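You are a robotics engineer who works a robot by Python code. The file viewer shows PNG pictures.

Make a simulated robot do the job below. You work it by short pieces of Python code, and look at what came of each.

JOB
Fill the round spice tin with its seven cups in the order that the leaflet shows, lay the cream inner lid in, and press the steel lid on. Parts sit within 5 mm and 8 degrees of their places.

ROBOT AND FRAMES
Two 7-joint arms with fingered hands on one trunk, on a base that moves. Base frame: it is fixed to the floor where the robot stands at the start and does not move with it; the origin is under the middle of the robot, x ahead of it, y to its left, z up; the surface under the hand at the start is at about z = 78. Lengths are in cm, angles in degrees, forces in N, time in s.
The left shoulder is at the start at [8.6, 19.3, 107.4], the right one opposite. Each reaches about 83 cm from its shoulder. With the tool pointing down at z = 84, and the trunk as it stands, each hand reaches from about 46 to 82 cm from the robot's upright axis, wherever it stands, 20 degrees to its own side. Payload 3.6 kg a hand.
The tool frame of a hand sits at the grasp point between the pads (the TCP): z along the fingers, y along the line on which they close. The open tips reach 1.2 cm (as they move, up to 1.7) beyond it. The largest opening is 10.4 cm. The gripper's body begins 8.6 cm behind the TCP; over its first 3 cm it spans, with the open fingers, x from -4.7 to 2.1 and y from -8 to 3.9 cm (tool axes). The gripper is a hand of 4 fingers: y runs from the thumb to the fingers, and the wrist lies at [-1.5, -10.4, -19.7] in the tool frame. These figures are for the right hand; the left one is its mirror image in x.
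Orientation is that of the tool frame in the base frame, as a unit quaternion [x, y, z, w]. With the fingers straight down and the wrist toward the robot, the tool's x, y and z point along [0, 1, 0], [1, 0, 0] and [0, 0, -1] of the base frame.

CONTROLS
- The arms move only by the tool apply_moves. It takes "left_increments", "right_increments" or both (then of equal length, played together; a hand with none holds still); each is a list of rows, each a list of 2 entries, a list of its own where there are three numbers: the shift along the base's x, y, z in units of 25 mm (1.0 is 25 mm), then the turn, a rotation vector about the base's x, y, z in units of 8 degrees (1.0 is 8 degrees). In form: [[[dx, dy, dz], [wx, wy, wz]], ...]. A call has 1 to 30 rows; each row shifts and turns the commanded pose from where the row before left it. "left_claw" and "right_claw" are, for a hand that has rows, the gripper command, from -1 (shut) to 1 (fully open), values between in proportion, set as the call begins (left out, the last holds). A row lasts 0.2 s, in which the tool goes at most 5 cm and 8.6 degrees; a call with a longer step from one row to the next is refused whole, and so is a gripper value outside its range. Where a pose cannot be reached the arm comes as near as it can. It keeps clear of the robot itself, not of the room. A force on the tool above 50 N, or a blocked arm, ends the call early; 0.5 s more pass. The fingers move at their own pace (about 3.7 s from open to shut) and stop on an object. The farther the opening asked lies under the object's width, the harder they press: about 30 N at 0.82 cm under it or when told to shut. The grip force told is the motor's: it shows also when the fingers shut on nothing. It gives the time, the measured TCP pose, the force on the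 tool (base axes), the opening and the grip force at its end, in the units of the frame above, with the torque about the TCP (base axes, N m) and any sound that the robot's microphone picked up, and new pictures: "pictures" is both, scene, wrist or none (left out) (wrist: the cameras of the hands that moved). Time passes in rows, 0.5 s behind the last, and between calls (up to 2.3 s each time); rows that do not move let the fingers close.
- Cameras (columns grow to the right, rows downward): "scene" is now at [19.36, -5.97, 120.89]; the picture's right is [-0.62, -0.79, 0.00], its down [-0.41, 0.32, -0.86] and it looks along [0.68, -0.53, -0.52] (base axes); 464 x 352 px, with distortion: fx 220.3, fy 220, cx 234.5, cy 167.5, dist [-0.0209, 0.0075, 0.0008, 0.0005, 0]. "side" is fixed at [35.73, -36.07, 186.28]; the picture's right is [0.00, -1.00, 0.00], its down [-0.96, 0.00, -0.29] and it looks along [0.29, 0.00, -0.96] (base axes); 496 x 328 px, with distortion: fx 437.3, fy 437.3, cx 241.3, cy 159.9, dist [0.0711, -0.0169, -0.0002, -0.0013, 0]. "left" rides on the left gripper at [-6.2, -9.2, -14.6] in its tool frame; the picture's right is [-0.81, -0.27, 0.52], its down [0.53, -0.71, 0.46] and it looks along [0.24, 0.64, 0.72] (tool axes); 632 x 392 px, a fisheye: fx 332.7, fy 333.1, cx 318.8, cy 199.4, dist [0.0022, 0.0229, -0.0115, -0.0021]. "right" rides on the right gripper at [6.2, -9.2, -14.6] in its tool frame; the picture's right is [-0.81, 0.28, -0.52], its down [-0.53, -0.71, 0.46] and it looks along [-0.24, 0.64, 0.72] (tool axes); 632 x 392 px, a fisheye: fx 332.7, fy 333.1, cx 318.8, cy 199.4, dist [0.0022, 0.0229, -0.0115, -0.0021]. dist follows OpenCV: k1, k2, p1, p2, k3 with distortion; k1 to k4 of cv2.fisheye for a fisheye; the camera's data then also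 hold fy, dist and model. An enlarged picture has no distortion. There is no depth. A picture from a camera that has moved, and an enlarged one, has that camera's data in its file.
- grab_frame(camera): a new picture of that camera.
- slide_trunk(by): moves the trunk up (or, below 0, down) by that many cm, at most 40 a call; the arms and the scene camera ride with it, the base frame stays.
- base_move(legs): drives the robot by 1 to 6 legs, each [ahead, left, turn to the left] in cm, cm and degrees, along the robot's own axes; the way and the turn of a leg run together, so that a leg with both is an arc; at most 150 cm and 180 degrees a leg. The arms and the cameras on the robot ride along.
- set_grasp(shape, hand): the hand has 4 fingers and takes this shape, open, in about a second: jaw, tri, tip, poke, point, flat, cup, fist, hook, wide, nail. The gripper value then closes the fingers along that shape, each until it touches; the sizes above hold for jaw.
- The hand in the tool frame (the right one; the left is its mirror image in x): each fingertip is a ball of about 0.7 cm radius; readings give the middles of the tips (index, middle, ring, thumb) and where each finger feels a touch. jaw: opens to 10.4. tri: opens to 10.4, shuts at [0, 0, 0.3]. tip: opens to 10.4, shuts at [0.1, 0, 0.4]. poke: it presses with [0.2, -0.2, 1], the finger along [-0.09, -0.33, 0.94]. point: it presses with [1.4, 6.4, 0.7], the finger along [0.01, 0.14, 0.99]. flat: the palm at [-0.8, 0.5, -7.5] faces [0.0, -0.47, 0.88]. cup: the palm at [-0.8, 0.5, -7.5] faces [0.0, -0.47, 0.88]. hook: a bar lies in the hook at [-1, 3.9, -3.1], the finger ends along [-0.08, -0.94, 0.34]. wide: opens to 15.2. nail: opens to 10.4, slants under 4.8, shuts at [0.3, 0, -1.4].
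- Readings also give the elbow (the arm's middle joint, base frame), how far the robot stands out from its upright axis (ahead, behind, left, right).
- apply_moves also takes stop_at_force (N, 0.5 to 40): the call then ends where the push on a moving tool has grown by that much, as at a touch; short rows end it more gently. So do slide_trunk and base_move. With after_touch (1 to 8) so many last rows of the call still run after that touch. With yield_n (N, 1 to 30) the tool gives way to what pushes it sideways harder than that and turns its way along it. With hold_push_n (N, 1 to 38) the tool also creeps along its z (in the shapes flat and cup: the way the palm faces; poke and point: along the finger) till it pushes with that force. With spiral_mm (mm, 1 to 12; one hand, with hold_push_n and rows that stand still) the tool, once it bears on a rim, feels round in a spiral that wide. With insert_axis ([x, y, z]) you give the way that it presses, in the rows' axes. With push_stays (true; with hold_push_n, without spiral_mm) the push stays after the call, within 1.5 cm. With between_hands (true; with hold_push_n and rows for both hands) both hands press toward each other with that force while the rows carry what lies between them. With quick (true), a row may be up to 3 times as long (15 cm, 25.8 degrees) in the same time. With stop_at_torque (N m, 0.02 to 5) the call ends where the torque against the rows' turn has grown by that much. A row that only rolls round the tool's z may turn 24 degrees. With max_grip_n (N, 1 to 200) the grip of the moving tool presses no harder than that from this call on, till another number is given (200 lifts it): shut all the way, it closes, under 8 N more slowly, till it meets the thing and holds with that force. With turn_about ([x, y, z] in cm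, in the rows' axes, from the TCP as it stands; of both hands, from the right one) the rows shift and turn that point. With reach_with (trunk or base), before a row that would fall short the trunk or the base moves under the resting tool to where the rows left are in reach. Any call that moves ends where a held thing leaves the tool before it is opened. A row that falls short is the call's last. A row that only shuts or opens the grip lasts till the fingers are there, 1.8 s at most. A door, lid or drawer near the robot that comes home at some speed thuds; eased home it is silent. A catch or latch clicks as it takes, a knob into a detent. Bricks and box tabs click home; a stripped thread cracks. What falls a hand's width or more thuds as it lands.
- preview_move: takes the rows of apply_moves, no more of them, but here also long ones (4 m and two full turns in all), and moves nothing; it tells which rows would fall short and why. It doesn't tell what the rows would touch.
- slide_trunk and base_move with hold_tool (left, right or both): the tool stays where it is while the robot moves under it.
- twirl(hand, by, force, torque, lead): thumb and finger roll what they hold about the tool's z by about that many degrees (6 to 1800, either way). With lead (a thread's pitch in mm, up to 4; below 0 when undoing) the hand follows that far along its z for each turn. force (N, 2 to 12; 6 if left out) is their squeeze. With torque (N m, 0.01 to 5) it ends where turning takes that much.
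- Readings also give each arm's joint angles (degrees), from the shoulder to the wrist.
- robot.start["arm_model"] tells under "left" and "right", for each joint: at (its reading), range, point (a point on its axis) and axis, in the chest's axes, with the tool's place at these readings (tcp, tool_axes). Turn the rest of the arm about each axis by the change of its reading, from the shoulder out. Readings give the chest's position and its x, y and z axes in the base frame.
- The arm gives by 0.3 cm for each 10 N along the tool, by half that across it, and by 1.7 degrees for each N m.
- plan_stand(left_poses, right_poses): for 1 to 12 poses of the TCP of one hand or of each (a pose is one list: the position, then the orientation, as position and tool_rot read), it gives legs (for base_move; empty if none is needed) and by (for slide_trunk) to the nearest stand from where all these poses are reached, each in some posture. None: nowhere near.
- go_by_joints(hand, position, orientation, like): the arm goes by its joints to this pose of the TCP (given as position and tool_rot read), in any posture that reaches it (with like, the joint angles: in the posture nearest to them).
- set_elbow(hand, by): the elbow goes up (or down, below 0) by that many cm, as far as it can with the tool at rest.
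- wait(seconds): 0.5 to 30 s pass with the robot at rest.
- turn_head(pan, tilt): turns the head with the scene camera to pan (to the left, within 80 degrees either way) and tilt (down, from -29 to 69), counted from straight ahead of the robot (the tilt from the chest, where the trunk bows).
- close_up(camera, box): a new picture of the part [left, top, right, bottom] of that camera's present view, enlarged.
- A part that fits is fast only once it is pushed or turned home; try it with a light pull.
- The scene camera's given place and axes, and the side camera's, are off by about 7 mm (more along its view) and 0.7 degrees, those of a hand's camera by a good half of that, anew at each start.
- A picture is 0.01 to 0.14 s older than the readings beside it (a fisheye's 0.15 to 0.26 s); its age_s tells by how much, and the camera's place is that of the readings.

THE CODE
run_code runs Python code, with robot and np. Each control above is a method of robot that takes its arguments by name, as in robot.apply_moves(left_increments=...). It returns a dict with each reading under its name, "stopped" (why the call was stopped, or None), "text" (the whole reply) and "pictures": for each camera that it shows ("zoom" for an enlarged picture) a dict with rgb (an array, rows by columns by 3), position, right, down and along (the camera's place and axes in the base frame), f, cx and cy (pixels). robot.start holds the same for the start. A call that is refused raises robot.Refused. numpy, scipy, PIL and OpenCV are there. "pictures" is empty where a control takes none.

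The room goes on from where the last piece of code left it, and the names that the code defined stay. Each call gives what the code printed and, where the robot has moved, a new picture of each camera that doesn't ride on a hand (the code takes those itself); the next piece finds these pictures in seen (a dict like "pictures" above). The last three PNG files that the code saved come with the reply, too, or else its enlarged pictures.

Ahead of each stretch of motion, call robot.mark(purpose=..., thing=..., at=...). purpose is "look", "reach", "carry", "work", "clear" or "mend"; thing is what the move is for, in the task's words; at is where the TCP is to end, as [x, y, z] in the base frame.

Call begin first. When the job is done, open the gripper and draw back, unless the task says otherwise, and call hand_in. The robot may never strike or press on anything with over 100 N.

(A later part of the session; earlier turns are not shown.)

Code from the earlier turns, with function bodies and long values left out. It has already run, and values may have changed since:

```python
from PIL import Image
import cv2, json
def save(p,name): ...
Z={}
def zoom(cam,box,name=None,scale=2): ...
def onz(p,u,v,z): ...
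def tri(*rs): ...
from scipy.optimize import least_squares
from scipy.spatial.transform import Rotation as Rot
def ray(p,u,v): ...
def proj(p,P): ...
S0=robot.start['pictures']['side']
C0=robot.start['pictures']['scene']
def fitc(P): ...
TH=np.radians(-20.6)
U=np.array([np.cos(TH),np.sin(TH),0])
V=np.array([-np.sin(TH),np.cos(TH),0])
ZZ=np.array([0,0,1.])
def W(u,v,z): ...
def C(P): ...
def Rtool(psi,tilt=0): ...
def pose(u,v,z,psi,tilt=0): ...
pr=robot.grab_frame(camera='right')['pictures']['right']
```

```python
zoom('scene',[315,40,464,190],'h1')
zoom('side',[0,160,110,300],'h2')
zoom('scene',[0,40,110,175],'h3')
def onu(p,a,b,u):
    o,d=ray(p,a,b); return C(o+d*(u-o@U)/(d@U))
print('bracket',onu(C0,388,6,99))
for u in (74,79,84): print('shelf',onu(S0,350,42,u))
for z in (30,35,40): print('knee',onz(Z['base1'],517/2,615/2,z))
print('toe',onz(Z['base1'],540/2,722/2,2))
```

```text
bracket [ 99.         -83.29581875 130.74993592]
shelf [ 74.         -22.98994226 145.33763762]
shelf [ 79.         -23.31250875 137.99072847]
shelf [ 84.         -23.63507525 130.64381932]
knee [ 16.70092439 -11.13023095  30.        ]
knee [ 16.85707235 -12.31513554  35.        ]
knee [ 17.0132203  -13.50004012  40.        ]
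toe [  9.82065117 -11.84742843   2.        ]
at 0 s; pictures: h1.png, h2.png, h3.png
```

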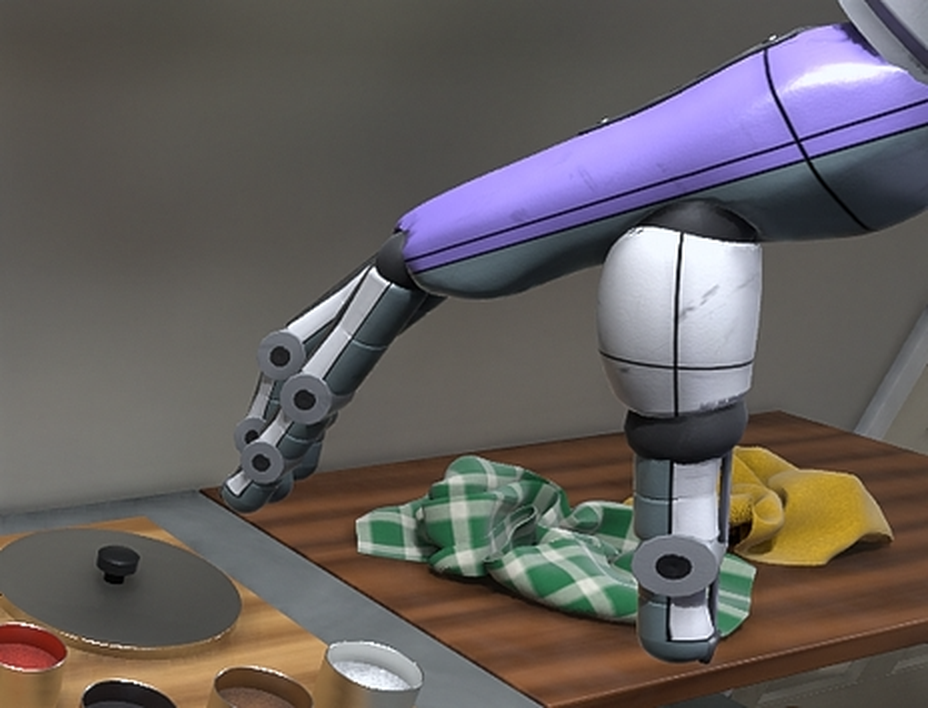

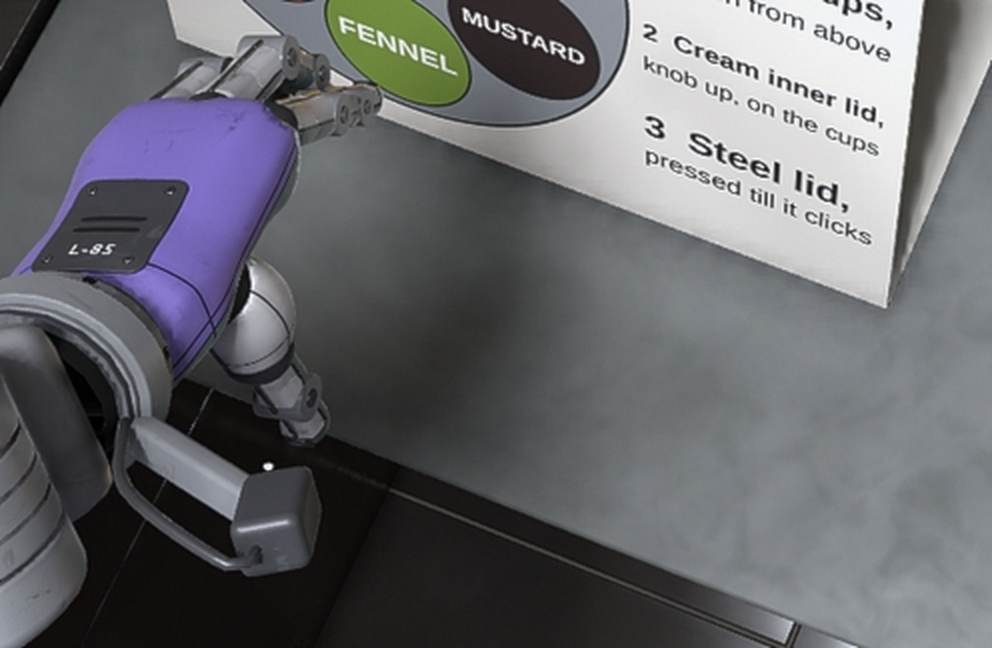

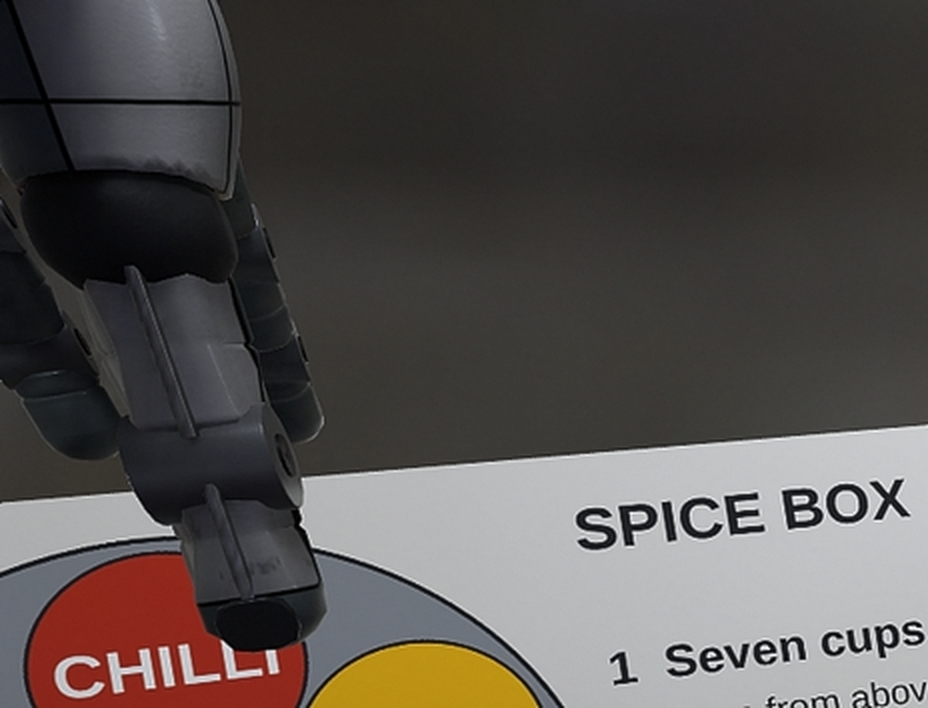

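```python
print('front edge',[C(onz(Z['base1'],a/2,b/2,76.5)).round(1) for a,b in [(643,0),(1264,695),(610,0),(1264,735)]])
print('floor',[C(onz(Z['base1'],a/2,b/2,z)).round(1) for a,b in [(535,100),(1222,882)] for z in (0,10)])
AM=robot.start['arm_model']
def fk(hand,q,cp,cR):
    m=AM[hand];R=np.eye(3);t=np.zeros(3);pts=[]
    for i in range(7):
        p=np.array(m['point'][i]);a=np.array(m['axis'][i]);a=a/np.linalg.norm(a)
        pts.append(R@p+t)
        Ri=Rot.from_rotvec(a*np.radians(q[i]-m['at'][i])).as_matrix()
        t=R@(p-Ri@p)+t;R=R@Ri
    tcp=R@np.array(m['tcp'])+t;Rt=R@np.array(m['tool_axes']).T
    return cp+cR@tcp,cR@Rt,np.array(pts)@cR.T+cp
cp0=np.array(robot.start['chest position']);cR0=np.array(robot.start['chest axes']).T
for h in ('left','right'):
    print(fk(h,robot.start[h+'_joint angles'],cp0,cR0))
def chest_at(u,v,hd):
    Rz=Rot.from_euler('z',TH+np.radians(hd)).as_matrix()
    return W(u,v,0)+Rz@cp0,Rz@cR0
def ik(hand,P,Rd,cp,cR,q0,w=0.003):
    rg=np.array(AM[hand]['range']);q0=np.clip(q0,rg[:,0]+.01,rg[:,1]-.01)
    def f(q):
        p,R,_=fk(hand,q,cp,cR)
        return np.r_[p-P,20*(Rot.from_matrix(R)*Rd.inv()).as_rotvec(),w*(q-q0)]
    s=least_squares(f,q0,bounds=(rg[:,0],rg[:,1]),max_nfev=60)
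    return s.x,np.linalg.norm(s.fun[:6])
LT=np.array([66.25,-24.5,104.07]);LB=np.array([52.3,-18.9,76.8])
print(C(LT),C(LB))
LP=np.array([LB+(LT-LB)*a+V*b for a in np.linspace(0,1,32) for b in np.arange(0,25,1.)])
def segd(A,B,P):
    d=B-A;t=np.clip((P-A)@d/(d@d),0,1);return np.linalg.norm(P-A-t[:,None]*d,axis=1).min()
def clear(hand,q,cp,cR):
    p,R,pts=fk(hand,q,cp,cR)
    s=-1 if hand=='left' else 1
    cam=p+R@np.array([s*6.5,-9.8,-15.3])
    return dict(fore=round(segd(pts[3],pts[5],LP)-4.5,1),hand=round(segd(pts[5],p+R@np.array([-s*1.3,0,-9]),LP)-4.3,1),cam=round(np.linalg.norm(LP-cam,axis=1).min()-2.4,1),wall=round(min(99-pts[5]@U-4.3,99-cam@U-2.4),1))
import time
for st in [(15,-36,-30),(15,-30,-45)]:
    cp,cR=chest_at(*st);print(st)
    for t in [(88,3,81,60),(89.3,5.9,81,60),(84.8,5.5,81,90),(93.8,3.2,81,70),(91,-2,81,30),(84.8,-2,81,130),(88,3,92,70),(62.5,-16.7,82,30),(62.5,-16.7,82,60),(62,-25.6,82,30),(62,-35,82,0),(62,-54,82,0),(81,-47,81,0)]:
        q,e=ik('left',W(*t[:3]),Rtool(t[3]),cp,cR,np.array([120,25,-62,80,70,-90,60.]))
        print(t,q.round(0),round(e,2),clear('left',q,cp,cR),C(fk('left',q,cp,cR)[2][3]).round(0))
```

```text
front edge [array([39.5,  6.1, 76.5]), array([ 39.7, -36.3,  76.5]), array([38.6,  6.6, 76.5]), array([ 38.7, -37.4,  76.5])]
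floor [array([41.8, 49.2,  0. ]), array([40.8, 43.2, 10. ]), array([ 41.4, -66.8,   0. ]), array([ 40.5, -63.3,  10. ])]
(array([ 48.28665355,  -3.82197538, 112.01160829]), array([[-1.99710282e-03,  9.99951762e-01, -9.01628534e-04],
       [ 9.99998176e-01,  2.01495405e-03, -2.78430784e-05],
       [ 5.19751958e-06, -9.01682966e-04, -9.99953612e-01]]), array([[  8.537     ,  12.51      , 107.4502    ],
       [  8.537     ,  19.31      , 107.4502    ],
       [ 17.33897372,  21.14839791, 110.05399482],
       [ 37.96811004,  22.90433903, 117.57236678],
       [ 39.78905368,  14.96471386, 122.7895567 ],
       [ 37.85435554,  -2.33621367, 131.7473618 ],
       [ 41.15758729,  -2.3316543 , 127.35080375]]))
(array([ 28.71647642, -38.94137974, 106.54573524]), array([[-1.03449939e-03,  9.99899695e-01,  3.24507338e-04],
       [ 9.99999429e-01,  1.01744218e-03, -2.29808269e-04],
       [-2.86133896e-04,  3.24273364e-04, -9.99900181e-01]]), array([[  8.537     , -12.41      , 107.4502    ],
       [  8.537     , -19.21      , 107.4502    ],
       [  7.42351803, -28.17906119, 105.0004496 ],
       [  6.09586007, -49.92786942, 101.77242396],
       [ 10.39186904, -48.69459603, 110.34591629],
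       [ 18.26366007, -40.44852   , 126.26368563],
       [ 21.57665956, -40.44582979, 121.87855004]]))
[ 70.63406463   0.37605058 104.07      ] [55.60572087  0.70979299 76.8       ]
(15, -36, -30)
(88, 3, 81, 60) [101.  82. -75.  68.  53. -74.  84.] 0.0 {'fore': np.float64(-0.8), 'hand': np.float64(8.4), 'cam': np.float64(19.3), 'wall': np.float64(7.9)} [ 53.  -1. 105.]
(89.3, 5.9, 81, 60) [101.  79. -74.  58.  54. -70.  77.] 0.0 {'fore': np.float64(-2.1), 'hand': np.float64(8.6), 'cam': np.float64(19.4), 'wall': np.float64(6.6)} [ 54.  -1. 105.]
(84.8, 5.5, 81, 90) [101.  78. -74.  60.  53. -91. 104.] 0.0 {'fore': np.float64(-0.5), 'hand': np.float64(9.8), 'cam': np.float64(20.2), 'wall': np.float64(5.3)} [ 55.  -2. 105.]
(93.8, 3.2, 81, 70) [110.  59. -75.  26.  48. -72.  74.] 0.01 {'fore': np.float64(4.9), 'hand': np.float64(15.3), 'cam': np.float64(26.0), 'wall': np.float64(0.1)} [ 60. -11. 104.]
(91, -2, 81, 30) [100.  82. -75.  69.  59. -58.  58.] 0.0 {'fore': np.float64(-0.5), 'hand': np.float64(8.4), 'cam': np.float64(19.0), 'wall': np.float64(10.8)} [ 53.  -0. 105.]
(84.8, -2, 81, 130) [ 112.   52.  -74.   22.   52. -108.  125.] 0.0 {'fore': np.float64(9.2), 'hand': np.float64(14.3), 'cam': np.float64(24.8), 'wall': np.float64(0.5)} [ 62. -14. 104.]
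(88, 3, 92, 70) [114.  79. -68.  64.  46. -95.  80.] 0.0 {'fore': np.float64(2.7), 'hand': np.float64(10.2), 'cam': np.float64(19.8), 'wall': np.float64(5.8)} [ 55.  -2. 107.]
(62.5, -16.7, 82, 30) [110. 103. -92. 144.  47. -88. 106.] 1.94 {'fore': np.float64(16.0), 'hand': np.float64(11.6), 'cam': np.float64(25.8), 'wall': np.float64(36.9)} [ 44.   5. 108.]
(62.5, -16.7, 82, 60) [ 101.   92.  -82.  143.   55. -110.  140.] 0.0 {'fore': np.float64(14.2), 'hand': np.float64(12.4), 'cam': np.float64(26.7), 'wall': np.float64(33.4)} [ 49.   3. 107.]
(62, -25.6, 82, 30) [ 103.   79.  -82.  144.   50. -108.  122.] 1.76 {'fore': np.float64(10.2), 'hand': np.float64(21.3), 'cam': np.float64(35.6), 'wall': np.float64(37.6)} [ 54.  -2. 105.]
(62, -35, 82, 0) [ 100.   69.  -78.  144.   42. -100.  101.] 1.17 {'fore': np.float64(8.0), 'hand': np.float64(30.5), 'cam': np.float64(42.0), 'wall': np.float64(41.7)} [ 57.  -6. 102.]
(62, -54, 82, 0) [ 103.   30.  -78.  119.   39. -113.  106.] 0.0 {'fore': np.float64(22.1), 'hand': np.float64(49.0), 'cam': np.float64(60.0), 'wall': np.float64(43.1)} [ 62. -26.  98.]
(81, -47, 81, 0) [104.  44. -74.  95.  40. -85.  79.] 0.0 {'fore': np.float64(14.7), 'hand': np.float64(41.6), 'cam': np.float64(51.7), 'wall': np.float64(24.1)} [ 62. -18. 100.]
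(15, -30, -45)
(88, 3, 81, 60) [105. 101. -89.  78.  59. -71.  93.] 0.0 {'fore': np.float64(-1.8), 'hand': np.float64(8.4), 'cam': np.float64(19.3), 'wall': np.float64(7.9)} [ 55.   2. 109.]
(89.3, 5.9, 81, 60) [105. 100. -89.  70.  61. -67.  87.] 0.0 {'fore': np.float64(-3.4), 'hand': np.float64(8.6), 'cam': np.float64(19.4), 'wall': np.float64(6.6)} [ 55.   1. 108.]
(84.8, 5.5, 81, 90) [103.  98. -87.  72.  63. -88. 113.] 0.0 {'fore': np.float64(-1.8), 'hand': np.float64(9.8), 'cam': np.float64(20.2), 'wall': np.float64(5.3)} [ 56.   1. 108.]
(93.8, 3.2, 81, 70) [100.  85. -77.  50.  58. -75.  88.] 0.0 {'fore': np.float64(0.9), 'hand': np.float64(15.3), 'cam': np.float64(26.0), 'wall': np.float64(0.0)} [ 60.  -4. 106.]
(91, -2, 81, 30) [106. 102. -90.  80.  61. -55.  68.] 0.0 {'fore': np.float64(-1.4), 'hand': np.float64(8.4), 'cam': np.float64(19.0), 'wall': np.float64(10.8)} [ 54.   2. 108.]
(84.8, -2, 81, 130) [ 100.   79.  -72.   48.   68. -112.  141.] 0.0 {'fore': np.float64(4.1), 'hand': np.float64(14.3), 'cam': np.float64(24.8), 'wall': np.float64(0.5)} [ 62.  -7. 105.]
(88, 3, 92, 70) [113.  99. -74.  75.  53. -95.  87.] 0.0 {'fore': np.float64(2.5), 'hand': np.float64(10.2), 'cam': np.float64(19.8), 'wall': np.float64(5.8)} [ 55.   1. 109.]
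(62.5, -16.7, 82, 30) [116. 115. -98. 144.  52. -91. 108.] 3.9 {'fore': np.float64(13.2), 'hand': np.float64(11.7), 'cam': np.float64(25.4), 'wall': np.float64(34.3)} [ 48.   6. 109.]
(62.5, -16.7, 82, 60) [ 107.  103.  -91.  144.   61. -110.  147.] 1.4 {'fore': np.float64(11.4), 'hand': np.float64(12.5), 'cam': np.float64(26.8), 'wall': np.float64(31.5)} [ 54.   2. 109.]
(62, -25.6, 82, 30) [ 108.   87.  -88.  144.   56. -109.  131.] 3.19 {'fore': np.float64(6.9), 'hand': np.float64(22.1), 'cam': np.float64(36.4), 'wall': np.float64(36.0)} [ 60.  -3. 106.]
(62, -35, 82, 0) [ 105.   77.  -83.  144.   47. -102.  110.] 2.38 {'fore': np.float64(6.7), 'hand': np.float64(31.3), 'cam': np.float64(42.8), 'wall': np.float64(40.5)} [ 62.  -8. 104.]
(62, -54, 82, 0) [ 103.   40.  -76.  120.   41. -115.  112.] 0.0 {'fore': np.float64(22.9), 'hand': np.float64(49.0), 'cam': np.float64(60.0), 'wall': np.float64(43.1)} [ 64. -27.  99.]
(81, -47, 81, 0) [101.  58. -72. 100.  41. -87.  85.] 0.0 {'fore': np.float64(13.4), 'hand': np.float64(41.6), 'cam': np.float64(51.7), 'wall': np.float64(24.1)} [ 65. -17. 101.]
at 0 s; pictures: none, as the robot has not moved
```

```python
for st in [(16,-12,25),(15,-16,35),(17,-6,10)]:
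    cp,cR=chest_at(*st);print(st,'shoulder',C(cp+cR@np.array([2,-19.26,0])).round(1),'knee u',st[0]+17*np.cos(np.radians(st[2]))+16*np.sin(np.radians(st[2])))
    for t in [(89.3,5.9,81,60),(86.3,0.5,81,60),(84.8,8.4,81,48),(83.3,5.9,81,70),(88,3,81,22),(91.5,1.5,81,40),(91,-2,81,30),(81.8,3,81,90),(81.8,3,89,90),(88,0,81,97),(88,3,90,60),(62.5,-16.7,82,50),(62,-25.6,82,45),(63,-35,82,30),(62,-44.6,82,20),(62,-54,82,10),(81,-47,81,20)]:
        q,e=ik('right',W(*t[:3]),Rtool(t[3]),cp,cR,np.array([70,60,70,90,-60,-70,-60.]),w=0.002)
        q2,e2=ik('right',W(*t[:3]),Rtool(t[3]),cp,cR,np.array([70,73,87,90,80,-80,27.]),w=0.002)
        print(t,q2.round(0),round(e2,2),{k:float(v) for k,v in clear('right',q2,cp,cR).items()},C(fk('right',q2,cp,cR)[2][3]).round(0))
```

```text
(16, -12, 25) shoulder [ 31.9 -25.8 107.5] knee u 38.169124567474235
(89.3, 5.9, 81, 60) [ 98.   5.  -5.  41.  28. -74. -36.] 0.0 {'fore': 6.4, 'hand': 11.4, 'cam': 8.5, 'wall': 9.3} [ 59. -16.  96.]
(86.3, 0.5, 81, 60) [ 86.  15. -11.  66.  38. -83. -28.] 0.0 {'fore': 10.4, 'hand': 11.3, 'cam': 7.3, 'wall': 12.3} [ 58. -22.  91.]
(84.8, 8.4, 81, 48) [ 87.   6. -16.  64.  24. -78.  -9.] 0.0 {'fore': 2.6, 'hand': 4.7, 'cam': 3.8, 'wall': 15.8} [ 57. -17.  91.]
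(83.3, 5.9, 81, 70) [ 87.   9. -13.  63.  39. -84. -33.] 0.0 {'fore': 6.3, 'hand': 7.7, 'cam': 4.3, 'wall': 13.6} [ 58. -19.  91.]
(88, 3, 81, 22) [ 86.   8. -16.  68.  10. -81.  14.] 0.0 {'fore': 3.9, 'hand': 5.0, 'cam': 6.5, 'wall': 15.8} [ 57. -18.  90.]
(91.5, 1.5, 81, 40) [ 92.   9.  -8.  52.  21. -74. -14.] 0.0 {'fore': 8.5, 'hand': 11.4, 'cam': 9.4, 'wall': 10.2} [ 59. -18.  94.]
(91, -2, 81, 30) [ 87.  13. -11.  63.  19. -77.  -1.] 0.0 {'fore': 9.9, 'hand': 11.1, 'cam': 9.0, 'wall': 12.0} [ 58. -21.  91.]
(81.8, 3, 81, 90) [ 89.  12. -10.  59.  49. -93. -55.] 0.0 {'fore': 9.2, 'hand': 10.6, 'cam': 8.3, 'wall': 11.4} [ 59. -20.  92.]
(81.8, 3, 89, 90) [  97.   12.  -11.   61.   50. -100.  -49.] 0.0 {'fore': 8.3, 'hand': 8.5, 'cam': 6.2, 'wall': 11.4} [ 60. -19.  96.]
(88, 0, 81, 97) [112.  10.   2.  11.  37. -83. -84.] 0.69 {'fore': 10.9, 'hand': 16.9, 'cam': 15.1, 'wall': 4.9} [ 62. -18. 104.]
(88, 3, 90, 60) [100.  11. -10.  57.  35. -88. -27.] 0.0 {'fore': 7.9, 'hand': 11.5, 'cam': 5.0, 'wall': 10.6} [ 61. -18.  97.]
(62.5, -16.7, 82, 50) [ 29.  55.   7. 141.  57. -82.  15.] 0.0 {'fore': 23.8, 'hand': 13.8, 'cam': 22.3, 'wall': 37.8} [ 44. -48.  90.]
(62, -25.6, 82, 45) [ 10.  45.  37. 141.  65. -85.  -1.] 0.0 {'fore': 32.0, 'hand': 22.8, 'cam': 29.5, 'wall': 39.0} [ 36. -50.  87.]
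(63, -35, 82, 30) [  9.  34.  53. 135.  63. -93.  -7.] 0.0 {'fore': 39.4, 'hand': 32.4, 'cam': 35.0, 'wall': 40.0} [ 32. -47.  85.]
(62, -44.6, 82, 20) [ 10.  29.  68. 127.  63. -99. -18.] 0.0 {'fore': 47.6, 'hand': 42.1, 'cam': 42.3, 'wall': 42.0} [ 31. -46.  83.]
(62, -54, 82, 10) [ 11.  32.  77. 114.  60. -99. -24.] 0.0 {'fore': 49.2, 'hand': 51.5, 'cam': 49.3, 'wall': 42.7} [ 32. -47.  84.]
(81, -47, 81, 20) [ 31.  55.  36.  85.  62. -79. -20.] 0.0 {'fore': 47.1, 'hand': 46.9, 'cam': 42.4, 'wall': 23.0} [ 45. -49.  91.]
(15, -16, 35) shoulder [ 33.  -26.8 107.5] knee u 38.1028077345296
(89.3, 5.9, 81, 60) [ 95.  13.  -3.  46.  29. -75. -32.] 0.0 {'fore': 7.0, 'hand': 11.4, 'cam': 8.5, 'wall': 9.3} [ 60. -17.  95.]
(86.3, 0.5, 81, 60) [ 82.  23.  -7.  69.  39. -83. -24.] 0.0 {'fore': 10.6, 'hand': 11.3, 'cam': 7.3, 'wall': 12.3} [ 59. -23.  90.]
(84.8, 8.4, 81, 48) [ 86.  13. -12.  66.  24. -79.  -6.] 0.0 {'fore': 2.9, 'hand': 4.7, 'cam': 3.8, 'wall': 15.8} [ 58. -17.  91.]
(83.3, 5.9, 81, 70) [ 85.  17.  -9.  66.  40. -84. -30.] 0.0 {'fore': 6.6, 'hand': 7.7, 'cam': 4.3, 'wall': 13.6} [ 59. -20.  91.]
(88, 3, 81, 22) [ 84.  16. -12.  70.  10. -82.  17.] 0.0 {'fore': 4.1, 'hand': 5.0, 'cam': 6.5, 'wall': 15.8} [ 58. -19.  90.]
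(91.5, 1.5, 81, 40) [ 90.  18.  -5.  56.  22. -75. -10.] 0.0 {'fore': 9.0, 'hand': 11.4, 'cam': 9.4, 'wall': 10.2} [ 60. -19.  93.]
(91, -2, 81, 30) [ 84.  22.  -7.  66.  20. -78.   2.] 0.0 {'fore': 10.2, 'hand': 11.1, 'cam': 9.0, 'wall': 12.0} [ 59. -22.  91.]
(81.8, 3, 81, 90) [ 86.  20.  -7.  63.  50. -92. -51.] 0.0 {'fore': 9.6, 'hand': 10.6, 'cam': 8.3, 'wall': 11.4} [ 59. -21.  92.]
(81.8, 3, 89, 90) [  94.   21.   -8.   64.   52. -100.  -46.] 0.0 {'fore': 8.6, 'hand': 8.5, 'cam': 6.2, 'wall': 11.4} [ 61. -20.  95.]
(88, 0, 81, 97) [111.  17.  15.  12.  26. -85. -84.] 0.14 {'fore': 11.3, 'hand': 17.5, 'cam': 15.5, 'wall': 4.1} [ 63. -18. 104.]
(88, 3, 90, 60) [ 97.  20.  -8.  60.  36. -89. -24.] 0.0 {'fore': 8.3, 'hand': 11.5, 'cam': 5.0, 'wall': 10.6} [ 61. -19.  97.]
(62.5, -16.7, 82, 50) [ 17.  54.  21. 143.  55. -82.  18.] 0.0 {'fore': 23.8, 'hand': 13.8, 'cam': 22.3, 'wall': 37.8} [ 46. -49.  90.]
(62, -25.6, 82, 45) [  6.  36.  46. 143.  62. -90.  -1.] 0.0 {'fore': 32.0, 'hand': 22.8, 'cam': 29.5, 'wall': 39.0} [ 37. -49.  85.]
(63, -35, 82, 30) [  7.  26.  63. 138.  61. -98.  -8.] 0.0 {'fore': 39.4, 'hand': 32.4, 'cam': 35.0, 'wall': 40.0} [ 33. -46.  83.]
(62, -44.6, 82, 20) [   9.   22.   79.  130.   61. -103.  -18.] 0.0 {'fore': 46.8, 'hand': 42.1, 'cam': 42.3, 'wall': 42.0} [ 32. -45.  82.]
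(62, -54, 82, 10) [   9.   25.   89.  117.   58. -103.  -25.] 0.0 {'fore': 48.1, 'hand': 51.5, 'cam': 49.3, 'wall': 42.7} [ 33. -46.  83.]
(81, -47, 81, 20) [ 21.  49.  55.  90.  57. -83. -20.] 0.0 {'fore': 46.8, 'hand': 46.9, 'cam': 42.4, 'wall': 23.0} [ 45. -49.  89.]
(17, -6, 10) shoulder [ 28.7 -23.4 107.5] knee u 36.520102643878424
(89.3, 5.9, 81, 60) [110. -10.   7.  15.  17. -65. -48.] 0.03 {'fore': 4.6, 'hand': 11.4, 'cam': 8.5, 'wall': 9.4} [ 58. -13. 103.]
(86.3, 0.5, 81, 60) [ 91.   1. -14.  55.  36. -81. -36.] 0.0 {'fore': 9.4, 'hand': 11.3, 'cam': 7.3, 'wall': 12.3} [ 56. -19.  93.]
(84.8, 8.4, 81, 48) [ 91.  -7. -19.  56.  24. -76. -16.] 0.0 {'fore': 1.7, 'hand': 4.7, 'cam': 3.8, 'wall': 15.8} [ 55. -14.  93.]
(83.3, 5.9, 81, 70) [ 92.  -3. -16.  54.  37. -83. -41.] 0.0 {'fore': 5.3, 'hand': 7.7, 'cam': 4.3, 'wall': 13.6} [ 56. -16.  93.]
(88, 3, 81, 22) [ 89.  -4. -20.  60.  10. -77.   8.] 0.0 {'fore': 3.2, 'hand': 5.0, 'cam': 6.5, 'wall': 15.8} [ 55. -16.  92.]
(91.5, 1.5, 81, 40) [ 99.  -5.  -7.  38.  18. -69. -23.] 0.0 {'fore': 6.9, 'hand': 11.4, 'cam': 9.4, 'wall': 10.2} [ 57. -15.  97.]
(91, -2, 81, 30) [ 93.   0. -13.  53.  18. -73.  -9.] 0.0 {'fore': 8.8, 'hand': 11.1, 'cam': 9.0, 'wall': 12.0} [ 56. -18.  94.]
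(81.8, 3, 81, 90) [ 95.  -2. -12.  48.  44. -92. -63.] 0.0 {'fore': 7.9, 'hand': 10.6, 'cam': 8.3, 'wall': 11.4} [ 57. -17.  95.]
(81.8, 3, 89, 90) [102.  -2. -12.  50.  47. -99. -57.] 0.0 {'fore': 7.3, 'hand': 8.5, 'cam': 6.2, 'wall': 11.4} [ 58. -17.  98.]
(88, 0, 81, 97) [113.  -1. -17.  11.  53. -80. -86.] 2.34 {'fore': 10.1, 'hand': 15.2, 'cam': 13.9, 'wall': 7.4} [ 59. -17. 104.]
(88, 3, 90, 60) [105.  -3. -10.  44.  32. -85. -36.] 0.0 {'fore': 6.9, 'hand': 11.5, 'cam': 5.0, 'wall': 10.6} [ 58. -16. 100.]
(62.5, -16.7, 82, 50) [ 47.  45.  -7. 134.  59. -88.   2.] 0.0 {'fore': 23.8, 'hand': 13.8, 'cam': 22.3, 'wall': 37.8} [ 40. -44.  86.]
(62, -25.6, 82, 45) [ 26.  56.  15. 133.  69. -79.  -4.] 0.0 {'fore': 32.0, 'hand': 22.8, 'cam': 29.5, 'wall': 39.0} [ 34. -49.  90.]
(63, -35, 82, 30) [ 17.  50.  33. 127.  68. -83.  -8.] 0.0 {'fore': 39.4, 'hand': 32.4, 'cam': 35.0, 'wall': 40.0} [ 30. -48.  89.]
(62, -44.6, 82, 20) [ 16.  44.  48. 118.  67. -89. -17.] 0.0 {'fore': 47.6, 'hand': 42.1, 'cam': 42.3, 'wall': 42.0} [ 28. -47.  87.]
(62, -54, 82, 10) [ 18.  45.  55. 104.  64. -90. -23.] 0.0 {'fore': 51.6, 'hand': 51.5, 'cam': 49.3, 'wall': 42.7} [ 29. -47.  87.]
(81, -47, 81, 20) [ 64.  48.  11.  72.  55. -82. -30.] 0.0 {'fore': 43.1, 'hand': 46.9, 'cam': 42.4, 'wall': 23.0} [ 45. -44.  91.]
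at 0 s; pictures: none, as the robot has not moved
```

```python
p0=np.array(robot.start['right_position'])
for x in (74,76,78,80,82,84,86,88,92):
    d=(np.array([x,-19,81])-p0)/2.5
    r=robot.preview_move(right_increments=[[[float(a) for a in d],[0,0,0]]])
    print(x,r['text'])
print(r.keys())
```

```text
74 right hand would fall short: row 1 (row 1: joint 2 at its end (1 is at the shoulder); short by 1.9 cm and 0.0 degrees; another posture of the arm reaches the last pose; with reach_with the robot looks for a place from which the rows are in reach)
right fingertips at the last pose, as now bent (base frame): [[79.7, -18.4, 80.8], [79.8, -20.1, 80.7], [79.8, -21.8, 81.1], [68.0, -19.0, 80.9]]
76 right hand would fall short: row 1 (row 1: joint 2 at its end (1 is at the shoulder); short by 3.9 cm and 0.0 degrees; another posture of the arm reaches the last pose; with reach_with the robot looks for a place from which the rows are in reach)
right fingertips at the last pose, as now bent (base frame): [[81.7, -18.4, 80.8], [81.8, -20.1, 80.7], [81.8, -21.8, 81.1], [70.0, -19.0, 80.9]]
78 right hand would fall short: row 1 (row 1: joint 2 at its end (1 is at the shoulder); short by 5.7 cm and 0.0 degrees; another posture of the arm reaches the last pose; with reach_with the robot looks for a place from which the rows are in reach)
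right fingertips at the last pose, as now bent (base frame): [[83.7, -18.4, 80.8], [83.8, -20.1, 80.7], [83.8, -21.8, 81.1], [72.0, -19.0, 80.9]]
80 right hand would fall short: row 1 (row 1: joint 2 at its end (1 is at the shoulder); short by 7.7 cm and 0.0 degrees; the last pose is in reach with the trunk moved by -5.0 cm; with reach_with the robot looks for a place from which the rows are in reach)
right fingertips at the last pose, as now bent (base frame): [[85.7, -18.4, 80.8], [85.8, -20.1, 80.7], [85.8, -21.8, 81.1], [74.0, -19.0, 80.9]]
82 right hand would fall short: row 1 (row 1: joint 2 at its end (1 is at the shoulder); short by 9.6 cm and 0.0 degrees; the last pose is in reach with the trunk moved by -15.0 cm; with reach_with the robot looks for a place from which the rows are in reach)
right fingertips at the last pose, as now bent (base frame): [[87.7, -18.4, 80.8], [87.8, -20.1, 80.7], [87.8, -21.8, 81.1], [76.0, -19.0, 80.9]]
84 right hand would fall short: row 1 (row 1: joint 2 at its end (1 is at the shoulder); short by 11.7 cm and 0.0 degrees; no clear posture reaches the last pose from here; it does with the base 10.0 cm ahead and 0.0 to the left; with reach_with the robot looks for a place from which the rows are in reach)
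right fingertips at the last pose, as now bent (base frame): [[89.7, -18.4, 80.8], [89.8, -20.1, 80.7], [89.8, -21.8, 81.1], [78.0, -19.0, 80.9]]
86 right hand would fall short: row 1 (row 1: joint 2 at its end (1 is at the shoulder); short by 13.6 cm and 0.0 degrees; no clear posture reaches the last pose from here; it does with the base 10.0 cm ahead and 0.0 to the left and the trunk moved by -15.0; with reach_with the robot looks for a place from which the rows are in reach)
right fingertips at the last pose, as now bent (base frame): [[91.7, -18.4, 80.8], [91.8, -20.1, 80.7], [91.8, -21.8, 81.1], [80.0, -19.0, 80.9]]
88 right hand would fall short: row 1 (row 1: joint 2 at its end (1 is at the shoulder); short by 15.5 cm and 0.0 degrees; no clear posture reaches the last pose from here; it does with the base 10.0 cm ahead and 0.0 to the left and the trunk moved by -15.0; with reach_with the robot looks for a place from which the rows are in reach)
right fingertips at the last pose, as now bent (base frame): [[93.7, -18.4, 80.8], [93.8, -20.1, 80.7], [93.8, -21.8, 81.1], [82.0, -19.0, 80.9]]
92 right hand would fall short: row 1 (row 1: joint 2 at its end (1 is at the shoulder); short by 19.5 cm and 0.0 degrees; no clear posture reaches the last pose from here; it does with the base 20.0 cm ahead and 0.0 to the left; with reach_with the robot looks for a place from which the rows are in reach)
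right fingertips at the last pose, as now bent (base frame): [[97.7, -18.4, 80.8], [97.8, -20.1, 80.7], [97.8, -21.8, 81.1], [86.0, -19.0, 80.9]]
dict_keys(['stopped', 'text', 'right hand would fall short', 'right fingertips at the last pose, as now bent (base frame)', 'pictures'])
at 0 s; pictures: scene, side
```

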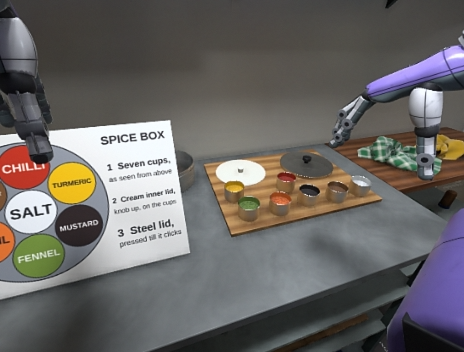

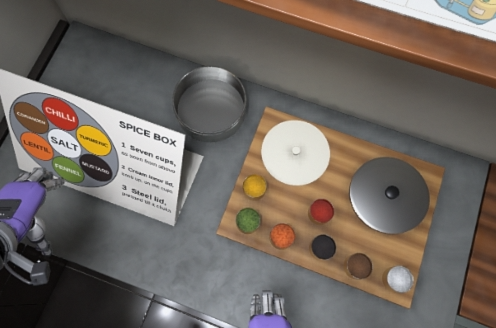

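```python
robot.mark(purpose='reach',thing='coriander cup',at=[43.5,-54.6,106.5])
r=robot.base_move(legs=[[7.1,-21.8,9.6]])
print(r['text'])
print(C(r['right_position']),C(r['left_position']),C(list(r['robot x, y, heading'][:2])+[0]))
for c in ('left','right'):
    p=robot.grab_frame(camera=c)['pictures'][c]; save(p,c+'.png')
```

```text
t: 6.5
left_position: [56.07, -15.36, 111.97]
left_tool_rot: [0.652, 0.758, 0.0, 0.0]
left_contact_force: [0.2, 0.4, 0.2]
left_wrist_torque: [-0.03, -0.01, 0.0]
left_gripper_width: 10.37
left_gripper_force: 0.0
left_shape: jaw
left_fingertips: [[-0.59, 5.74, 0.24], [1.13, 5.89, 0.35], [2.84, 5.96, 0.0], [0.02, -5.86, 0.21]]
left_joint angles: [140.5, 11.3, -61.9, 98.0, 71.5, -115.2, 77.6]
left_elbow: [41.95, 9.49, 117.64]
right_position: [42.1, -53.0, 106.52]
right_tool_rot: [0.651, 0.759, 0.0, 0.0]
right_contact_force: [0.2, 0.1, 0.3]
right_wrist_torque: [-0.01, 0.03, -0.04]
right_gripper_width: 10.37
right_gripper_force: 0.0
right_shape: jaw
right_fingertips: [[0.65, 5.8, 0.34], [-1.12, 5.9, 0.37], [-2.82, 5.89, -0.11], [0.01, -5.95, 0.24]]
right_joint angles: [9.7, 73.3, 87.6, 131.6, 101.2, -114.0, 27.4]
right_elbow: [21.04, -67.19, 102.15]
trunk travel left (down, up): [-30.4, 23.2]
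robot x, y, heading: [7.82, -18.61, 8.8]
stands out: [55.9, 28.3, 29.3, 56.2]
chest position: [14.57, -17.74, 108.53]
chest axes: [[0.8191, 0.1248, -0.5599], [-0.1506, 0.9886, 0.0], [0.5535, 0.0843, 0.8285]]
head pan, tilt: [-38.0, 31.1]
stops so far: 1
stopped in leg 1: the robot was blocked (the scanner: something stands in the base's way); the commanded pose is now the measured one
[ 58.05571382 -34.798622   106.52      ] [ 57.88914589   5.34988676 111.97      ] [ 13.86775865 -14.66866627   0.        ]
at 7 s; pictures: scene, side, left.png, right.png
```

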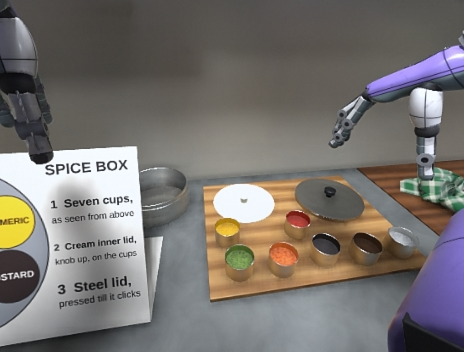

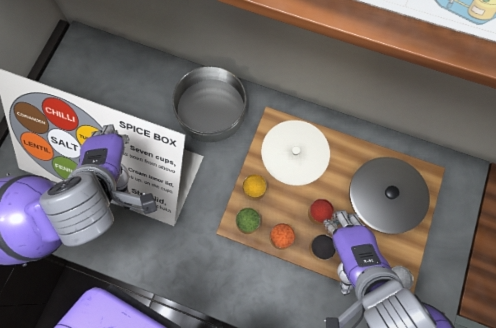

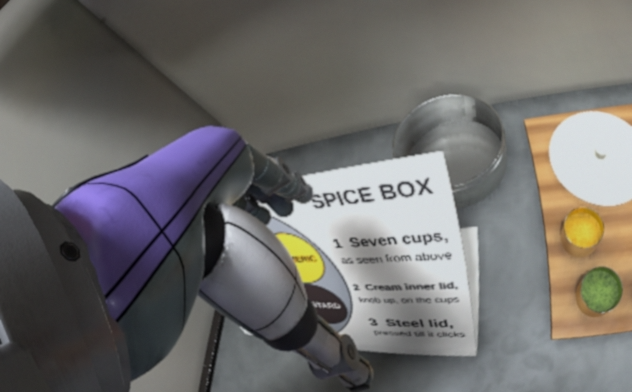

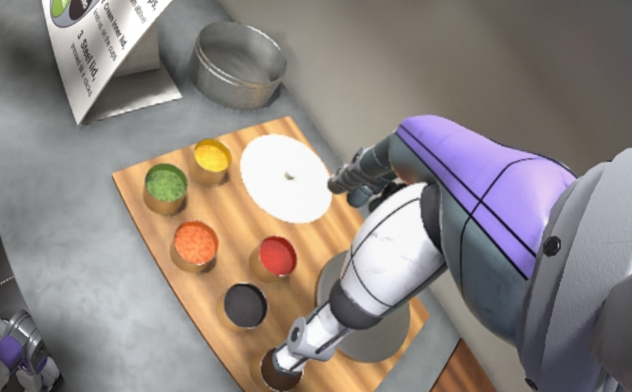

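```python
ST=r
cp=np.array(r['chest position']);cR=np.array(r['chest axes']).T
print('shoulder',C(cp+cR@np.array([2,-19.26,0])).round(1))
for t in [(89.3,5.9,81,60),(88.7,6.3,81,45),(86.3,0.5,81,60),(84.8,8.4,81,48),(83.3,5.9,81,70),(88,3,81,22),(91.5,1.5,81,40),(91,-2,81,30),(81.8,3,81,90),(81.8,3,89,90),(93.8,3,81,70),(88,3,90,60),(62.5,-16.7,82,50),(62,-25.6,82,45),(63,-35,82,30),(62,-44.6,82,20),(62,-54,82,10),(81,-47,81,20)]:
    q2,e2=ik('right',W(*t[:3]),Rtool(t[3]),cp,cR,np.array([90,50,40,90,0,-80,-40.]),w=0.002)
    print(t,q2.round(0),round(e2,2),{k:float(v) for k,v in clear('right',q2,cp,cR).items()},C(fk('right',q2,cp,cR)[2][3]).round(0))
FR={}
def frame(cam):
    FR[cam]=robot.grab_frame(camera=cam)['pictures'][cam];return FR[cam]
def look(cam,P,rad,name=None,scale=2,fresh=True):
    f=frame(cam) if fresh or cam not in FR else FR[cam]
    c=proj(f,P)[0];d=np.linalg.norm(np.array(P)-f['position']);h=f['f']*rad/d
    H,Wd=f['rgb'].shape[:2]
    box=[max(0,c[0]-h),max(0,c[1]-h),min(Wd,c[0]+h),min(H,c[1]+h)]
    p=zoom(cam,box,name,scale);p['cam']=cam;return p
TIN=np.array([83.3,-27.9,80.5])
for c in ('scene','left','right'):
    p=look(c,TIN,11.5,'tin_'+c)
    print({a:(b if a!='rgb' else b.shape) for a,b in p.items()})
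    print({a:(b if a!='rgb' else b.shape) for a,b in FR[c].items()})
```

```text
shoulder [ 30.7 -27.5 107.4]
(89.3, 5.9, 81, 60) [107.   1.  27.  24.  -0. -68. -46.] 0.01 {'fore': 5.1, 'hand': 11.4, 'cam': 8.5, 'wall': 9.3} [ 58. -14. 101.]
(88.7, 6.3, 81, 45) [ 98.  -4.  21.  43.  -5. -71. -28.] 0.0 {'fore': 2.8, 'hand': 8.2, 'cam': 7.1, 'wall': 12.3} [ 56. -12.  96.]
(86.3, 0.5, 81, 60) [ 90.   0.  20.  59.   9. -87. -45.] 0.0 {'fore': 8.2, 'hand': 11.3, 'cam': 7.3, 'wall': 12.3} [ 55. -15.  92.]
(84.8, 8.4, 81, 48) [ 91.  -8.  17.  56.  -3. -78. -27.] 0.0 {'fore': 0.5, 'hand': 4.7, 'cam': 3.8, 'wall': 15.8} [ 53. -11.  93.]
(83.3, 5.9, 81, 70) [ 92.  -4.  18.  56.  11. -87. -50.] 0.0 {'fore': 4.2, 'hand': 7.7, 'cam': 4.3, 'wall': 13.6} [ 54. -13.  93.]
(88, 3, 81, 22) [ 89.  -7.  17.  61. -17. -76.  -4.] 0.0 {'fore': 1.9, 'hand': 5.0, 'cam': 6.5, 'wall': 15.8} [ 53. -12.  92.]
(91.5, 1.5, 81, 40) [ 99.   0.  23.  42.  -5. -71. -27.] 0.0 {'fore': 6.5, 'hand': 11.4, 'cam': 9.4, 'wall': 10.2} [ 57. -14.  96.]
(91, -2, 81, 30) [ 92.  -0.  21.  56.  -7. -76. -19.] 0.0 {'fore': 7.6, 'hand': 11.1, 'cam': 9.0, 'wall': 12.0} [ 55. -15.  93.]
(81.8, 3, 81, 90) [ 94.   0.  20.  51.  18. -97. -69.] 0.0 {'fore': 7.1, 'hand': 10.6, 'cam': 8.3, 'wall': 11.4} [ 56. -15.  94.]
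(81.8, 3, 89, 90) [ 101.    0.   19.   53.   18. -105.  -64.] 0.0 {'fore': 6.1, 'hand': 8.5, 'cam': 6.2, 'wall': 11.4} [ 57. -14.  98.]
(93.8, 3, 81, 70) [112.  10.   3.  11.  30. -61. -59.] 2.93 {'fore': 9.3, 'hand': 15.0, 'cam': 11.5, 'wall': 7.2} [ 60. -18. 104.]
(88, 3, 90, 60) [105.   0.  21.  48.   4. -89. -42.] 0.0 {'fore': 5.9, 'hand': 11.5, 'cam': 5.0, 'wall': 10.6} [ 58. -14. 100.]
(62.5, -16.7, 82, 50) [  43.   14.   21.  138.   37. -115.  -14.] 0.0 {'fore': 23.8, 'hand': 13.8, 'cam': 22.3, 'wall': 37.8} [ 41. -31.  78.]
(62, -25.6, 82, 45) [  35.   18.   39.  139.   48. -115.  -18.] 0.0 {'fore': 32.0, 'hand': 22.8, 'cam': 29.5, 'wall': 39.0} [ 39. -36.  78.]
(63, -35, 82, 30) [  32.   19.   56.  135.   48. -115.  -21.] 0.0 {'fore': 38.2, 'hand': 32.4, 'cam': 35.0, 'wall': 40.0} [ 37. -38.  79.]
(62, -44.6, 82, 20) [  29.   22.   71.  128.   49. -115.  -27.] 0.0 {'fore': 41.0, 'hand': 42.1, 'cam': 42.3, 'wall': 42.0} [ 36. -41.  80.]
(62, -54, 82, 10) [  32.   27.   82.  115.   42. -115.  -35.] 0.0 {'fore': 41.9, 'hand': 51.5, 'cam': 49.3, 'wall': 42.7} [ 39. -42.  81.]
(81, -47, 81, 20) [  68.   29.   59.   85.   14. -104.  -50.] 0.0 {'fore': 31.7, 'hand': 46.9, 'cam': 42.4, 'wall': 23.0} [ 53. -35.  87.]
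{'position': array([ 27.8 , -21.76, 120.89]), 'right': array([-0.4896, -0.8719,  0.    ]), 'down': array([-0.4503,  0.2529, -0.8563]), 'along': array([ 0.7466, -0.4193, -0.5165]), 'f': 1055.0, 'cx': 587.6, 'cy': 45.8, 'age_s': 0.027, 'rgb': (354, 464, 3), 'cam': 'scene'}
{'position': array([ 27.8 , -21.76, 120.89]), 'right': array([-0.4896, -0.8719,  0.    ]), 'down': array([-0.4503,  0.2529, -0.8563]), 'along': array([ 0.7466, -0.4193, -0.5165]), 'f': 220.3, 'cx': 234.5, 'cy': 167.5, 'fy': 220.0, 'dist': array([-0.0209,  0.0075,  0.0008,  0.0005,  0.    ]), 'model': 'radial', 'age_s': 0.027, 'rgb': (352, 464, 3)}
{'position': array([ 47.94, -22.77, 126.87]), 'right': array([-0.15  , -0.8431, -0.5164]), 'down': array([-0.7855,  0.4189, -0.4555]), 'along': array([ 0.6003,  0.3373, -0.7251]), 'f': 1250.8, 'cx': -265.6, 'cy': 548.9, 'age_s': 0.238, 'rgb': (632, 632, 3), 'cam': 'left'}
{'position': array([ 47.94, -22.77, 126.87]), 'right': array([-0.15  , -0.8431, -0.5164]), 'down': array([-0.7855,  0.4189, -0.4555]), 'along': array([ 0.6003,  0.3373, -0.7251]), 'f': 332.7, 'cx': 318.8, 'cy': 199.4, 'fy': 333.1, 'dist': array([ 0.0022,  0.0229, -0.0115, -0.0021]), 'model': 'fisheye', 'age_s': 0.238, 'rgb': (392, 632, 3)}
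{'position': array([ 32.05, -48.25, 121.22]), 'right': array([ 0.3952, -0.7595,  0.5167]), 'down': array([-0.6253, -0.6345, -0.4544]), 'along': array([ 0.673 , -0.1435, -0.7257]), 'f': 1428.9, 'cx': 727.0, 'cy': 972.1, 'age_s': 0.193, 'rgb': (632, 632, 3), 'cam': 'right'}
{'position': array([ 32.05, -48.25, 121.22]), 'right': array([ 0.3952, -0.7595,  0.5167]), 'down': array([-0.6253, -0.6345, -0.4544]), 'along': array([ 0.673 , -0.1435, -0.7257]), 'f': 332.7, 'cx': 318.8, 'cy': 199.4, 'fy': 333.1, 'dist': array([ 0.0022,  0.0229, -0.0115, -0.0021]), 'model': 'fisheye', 'age_s': 0.193, 'rgb': (392, 632, 3)}
at 7 s; pictures: tin_scene.png, tin_left.png, tin_right.png
```

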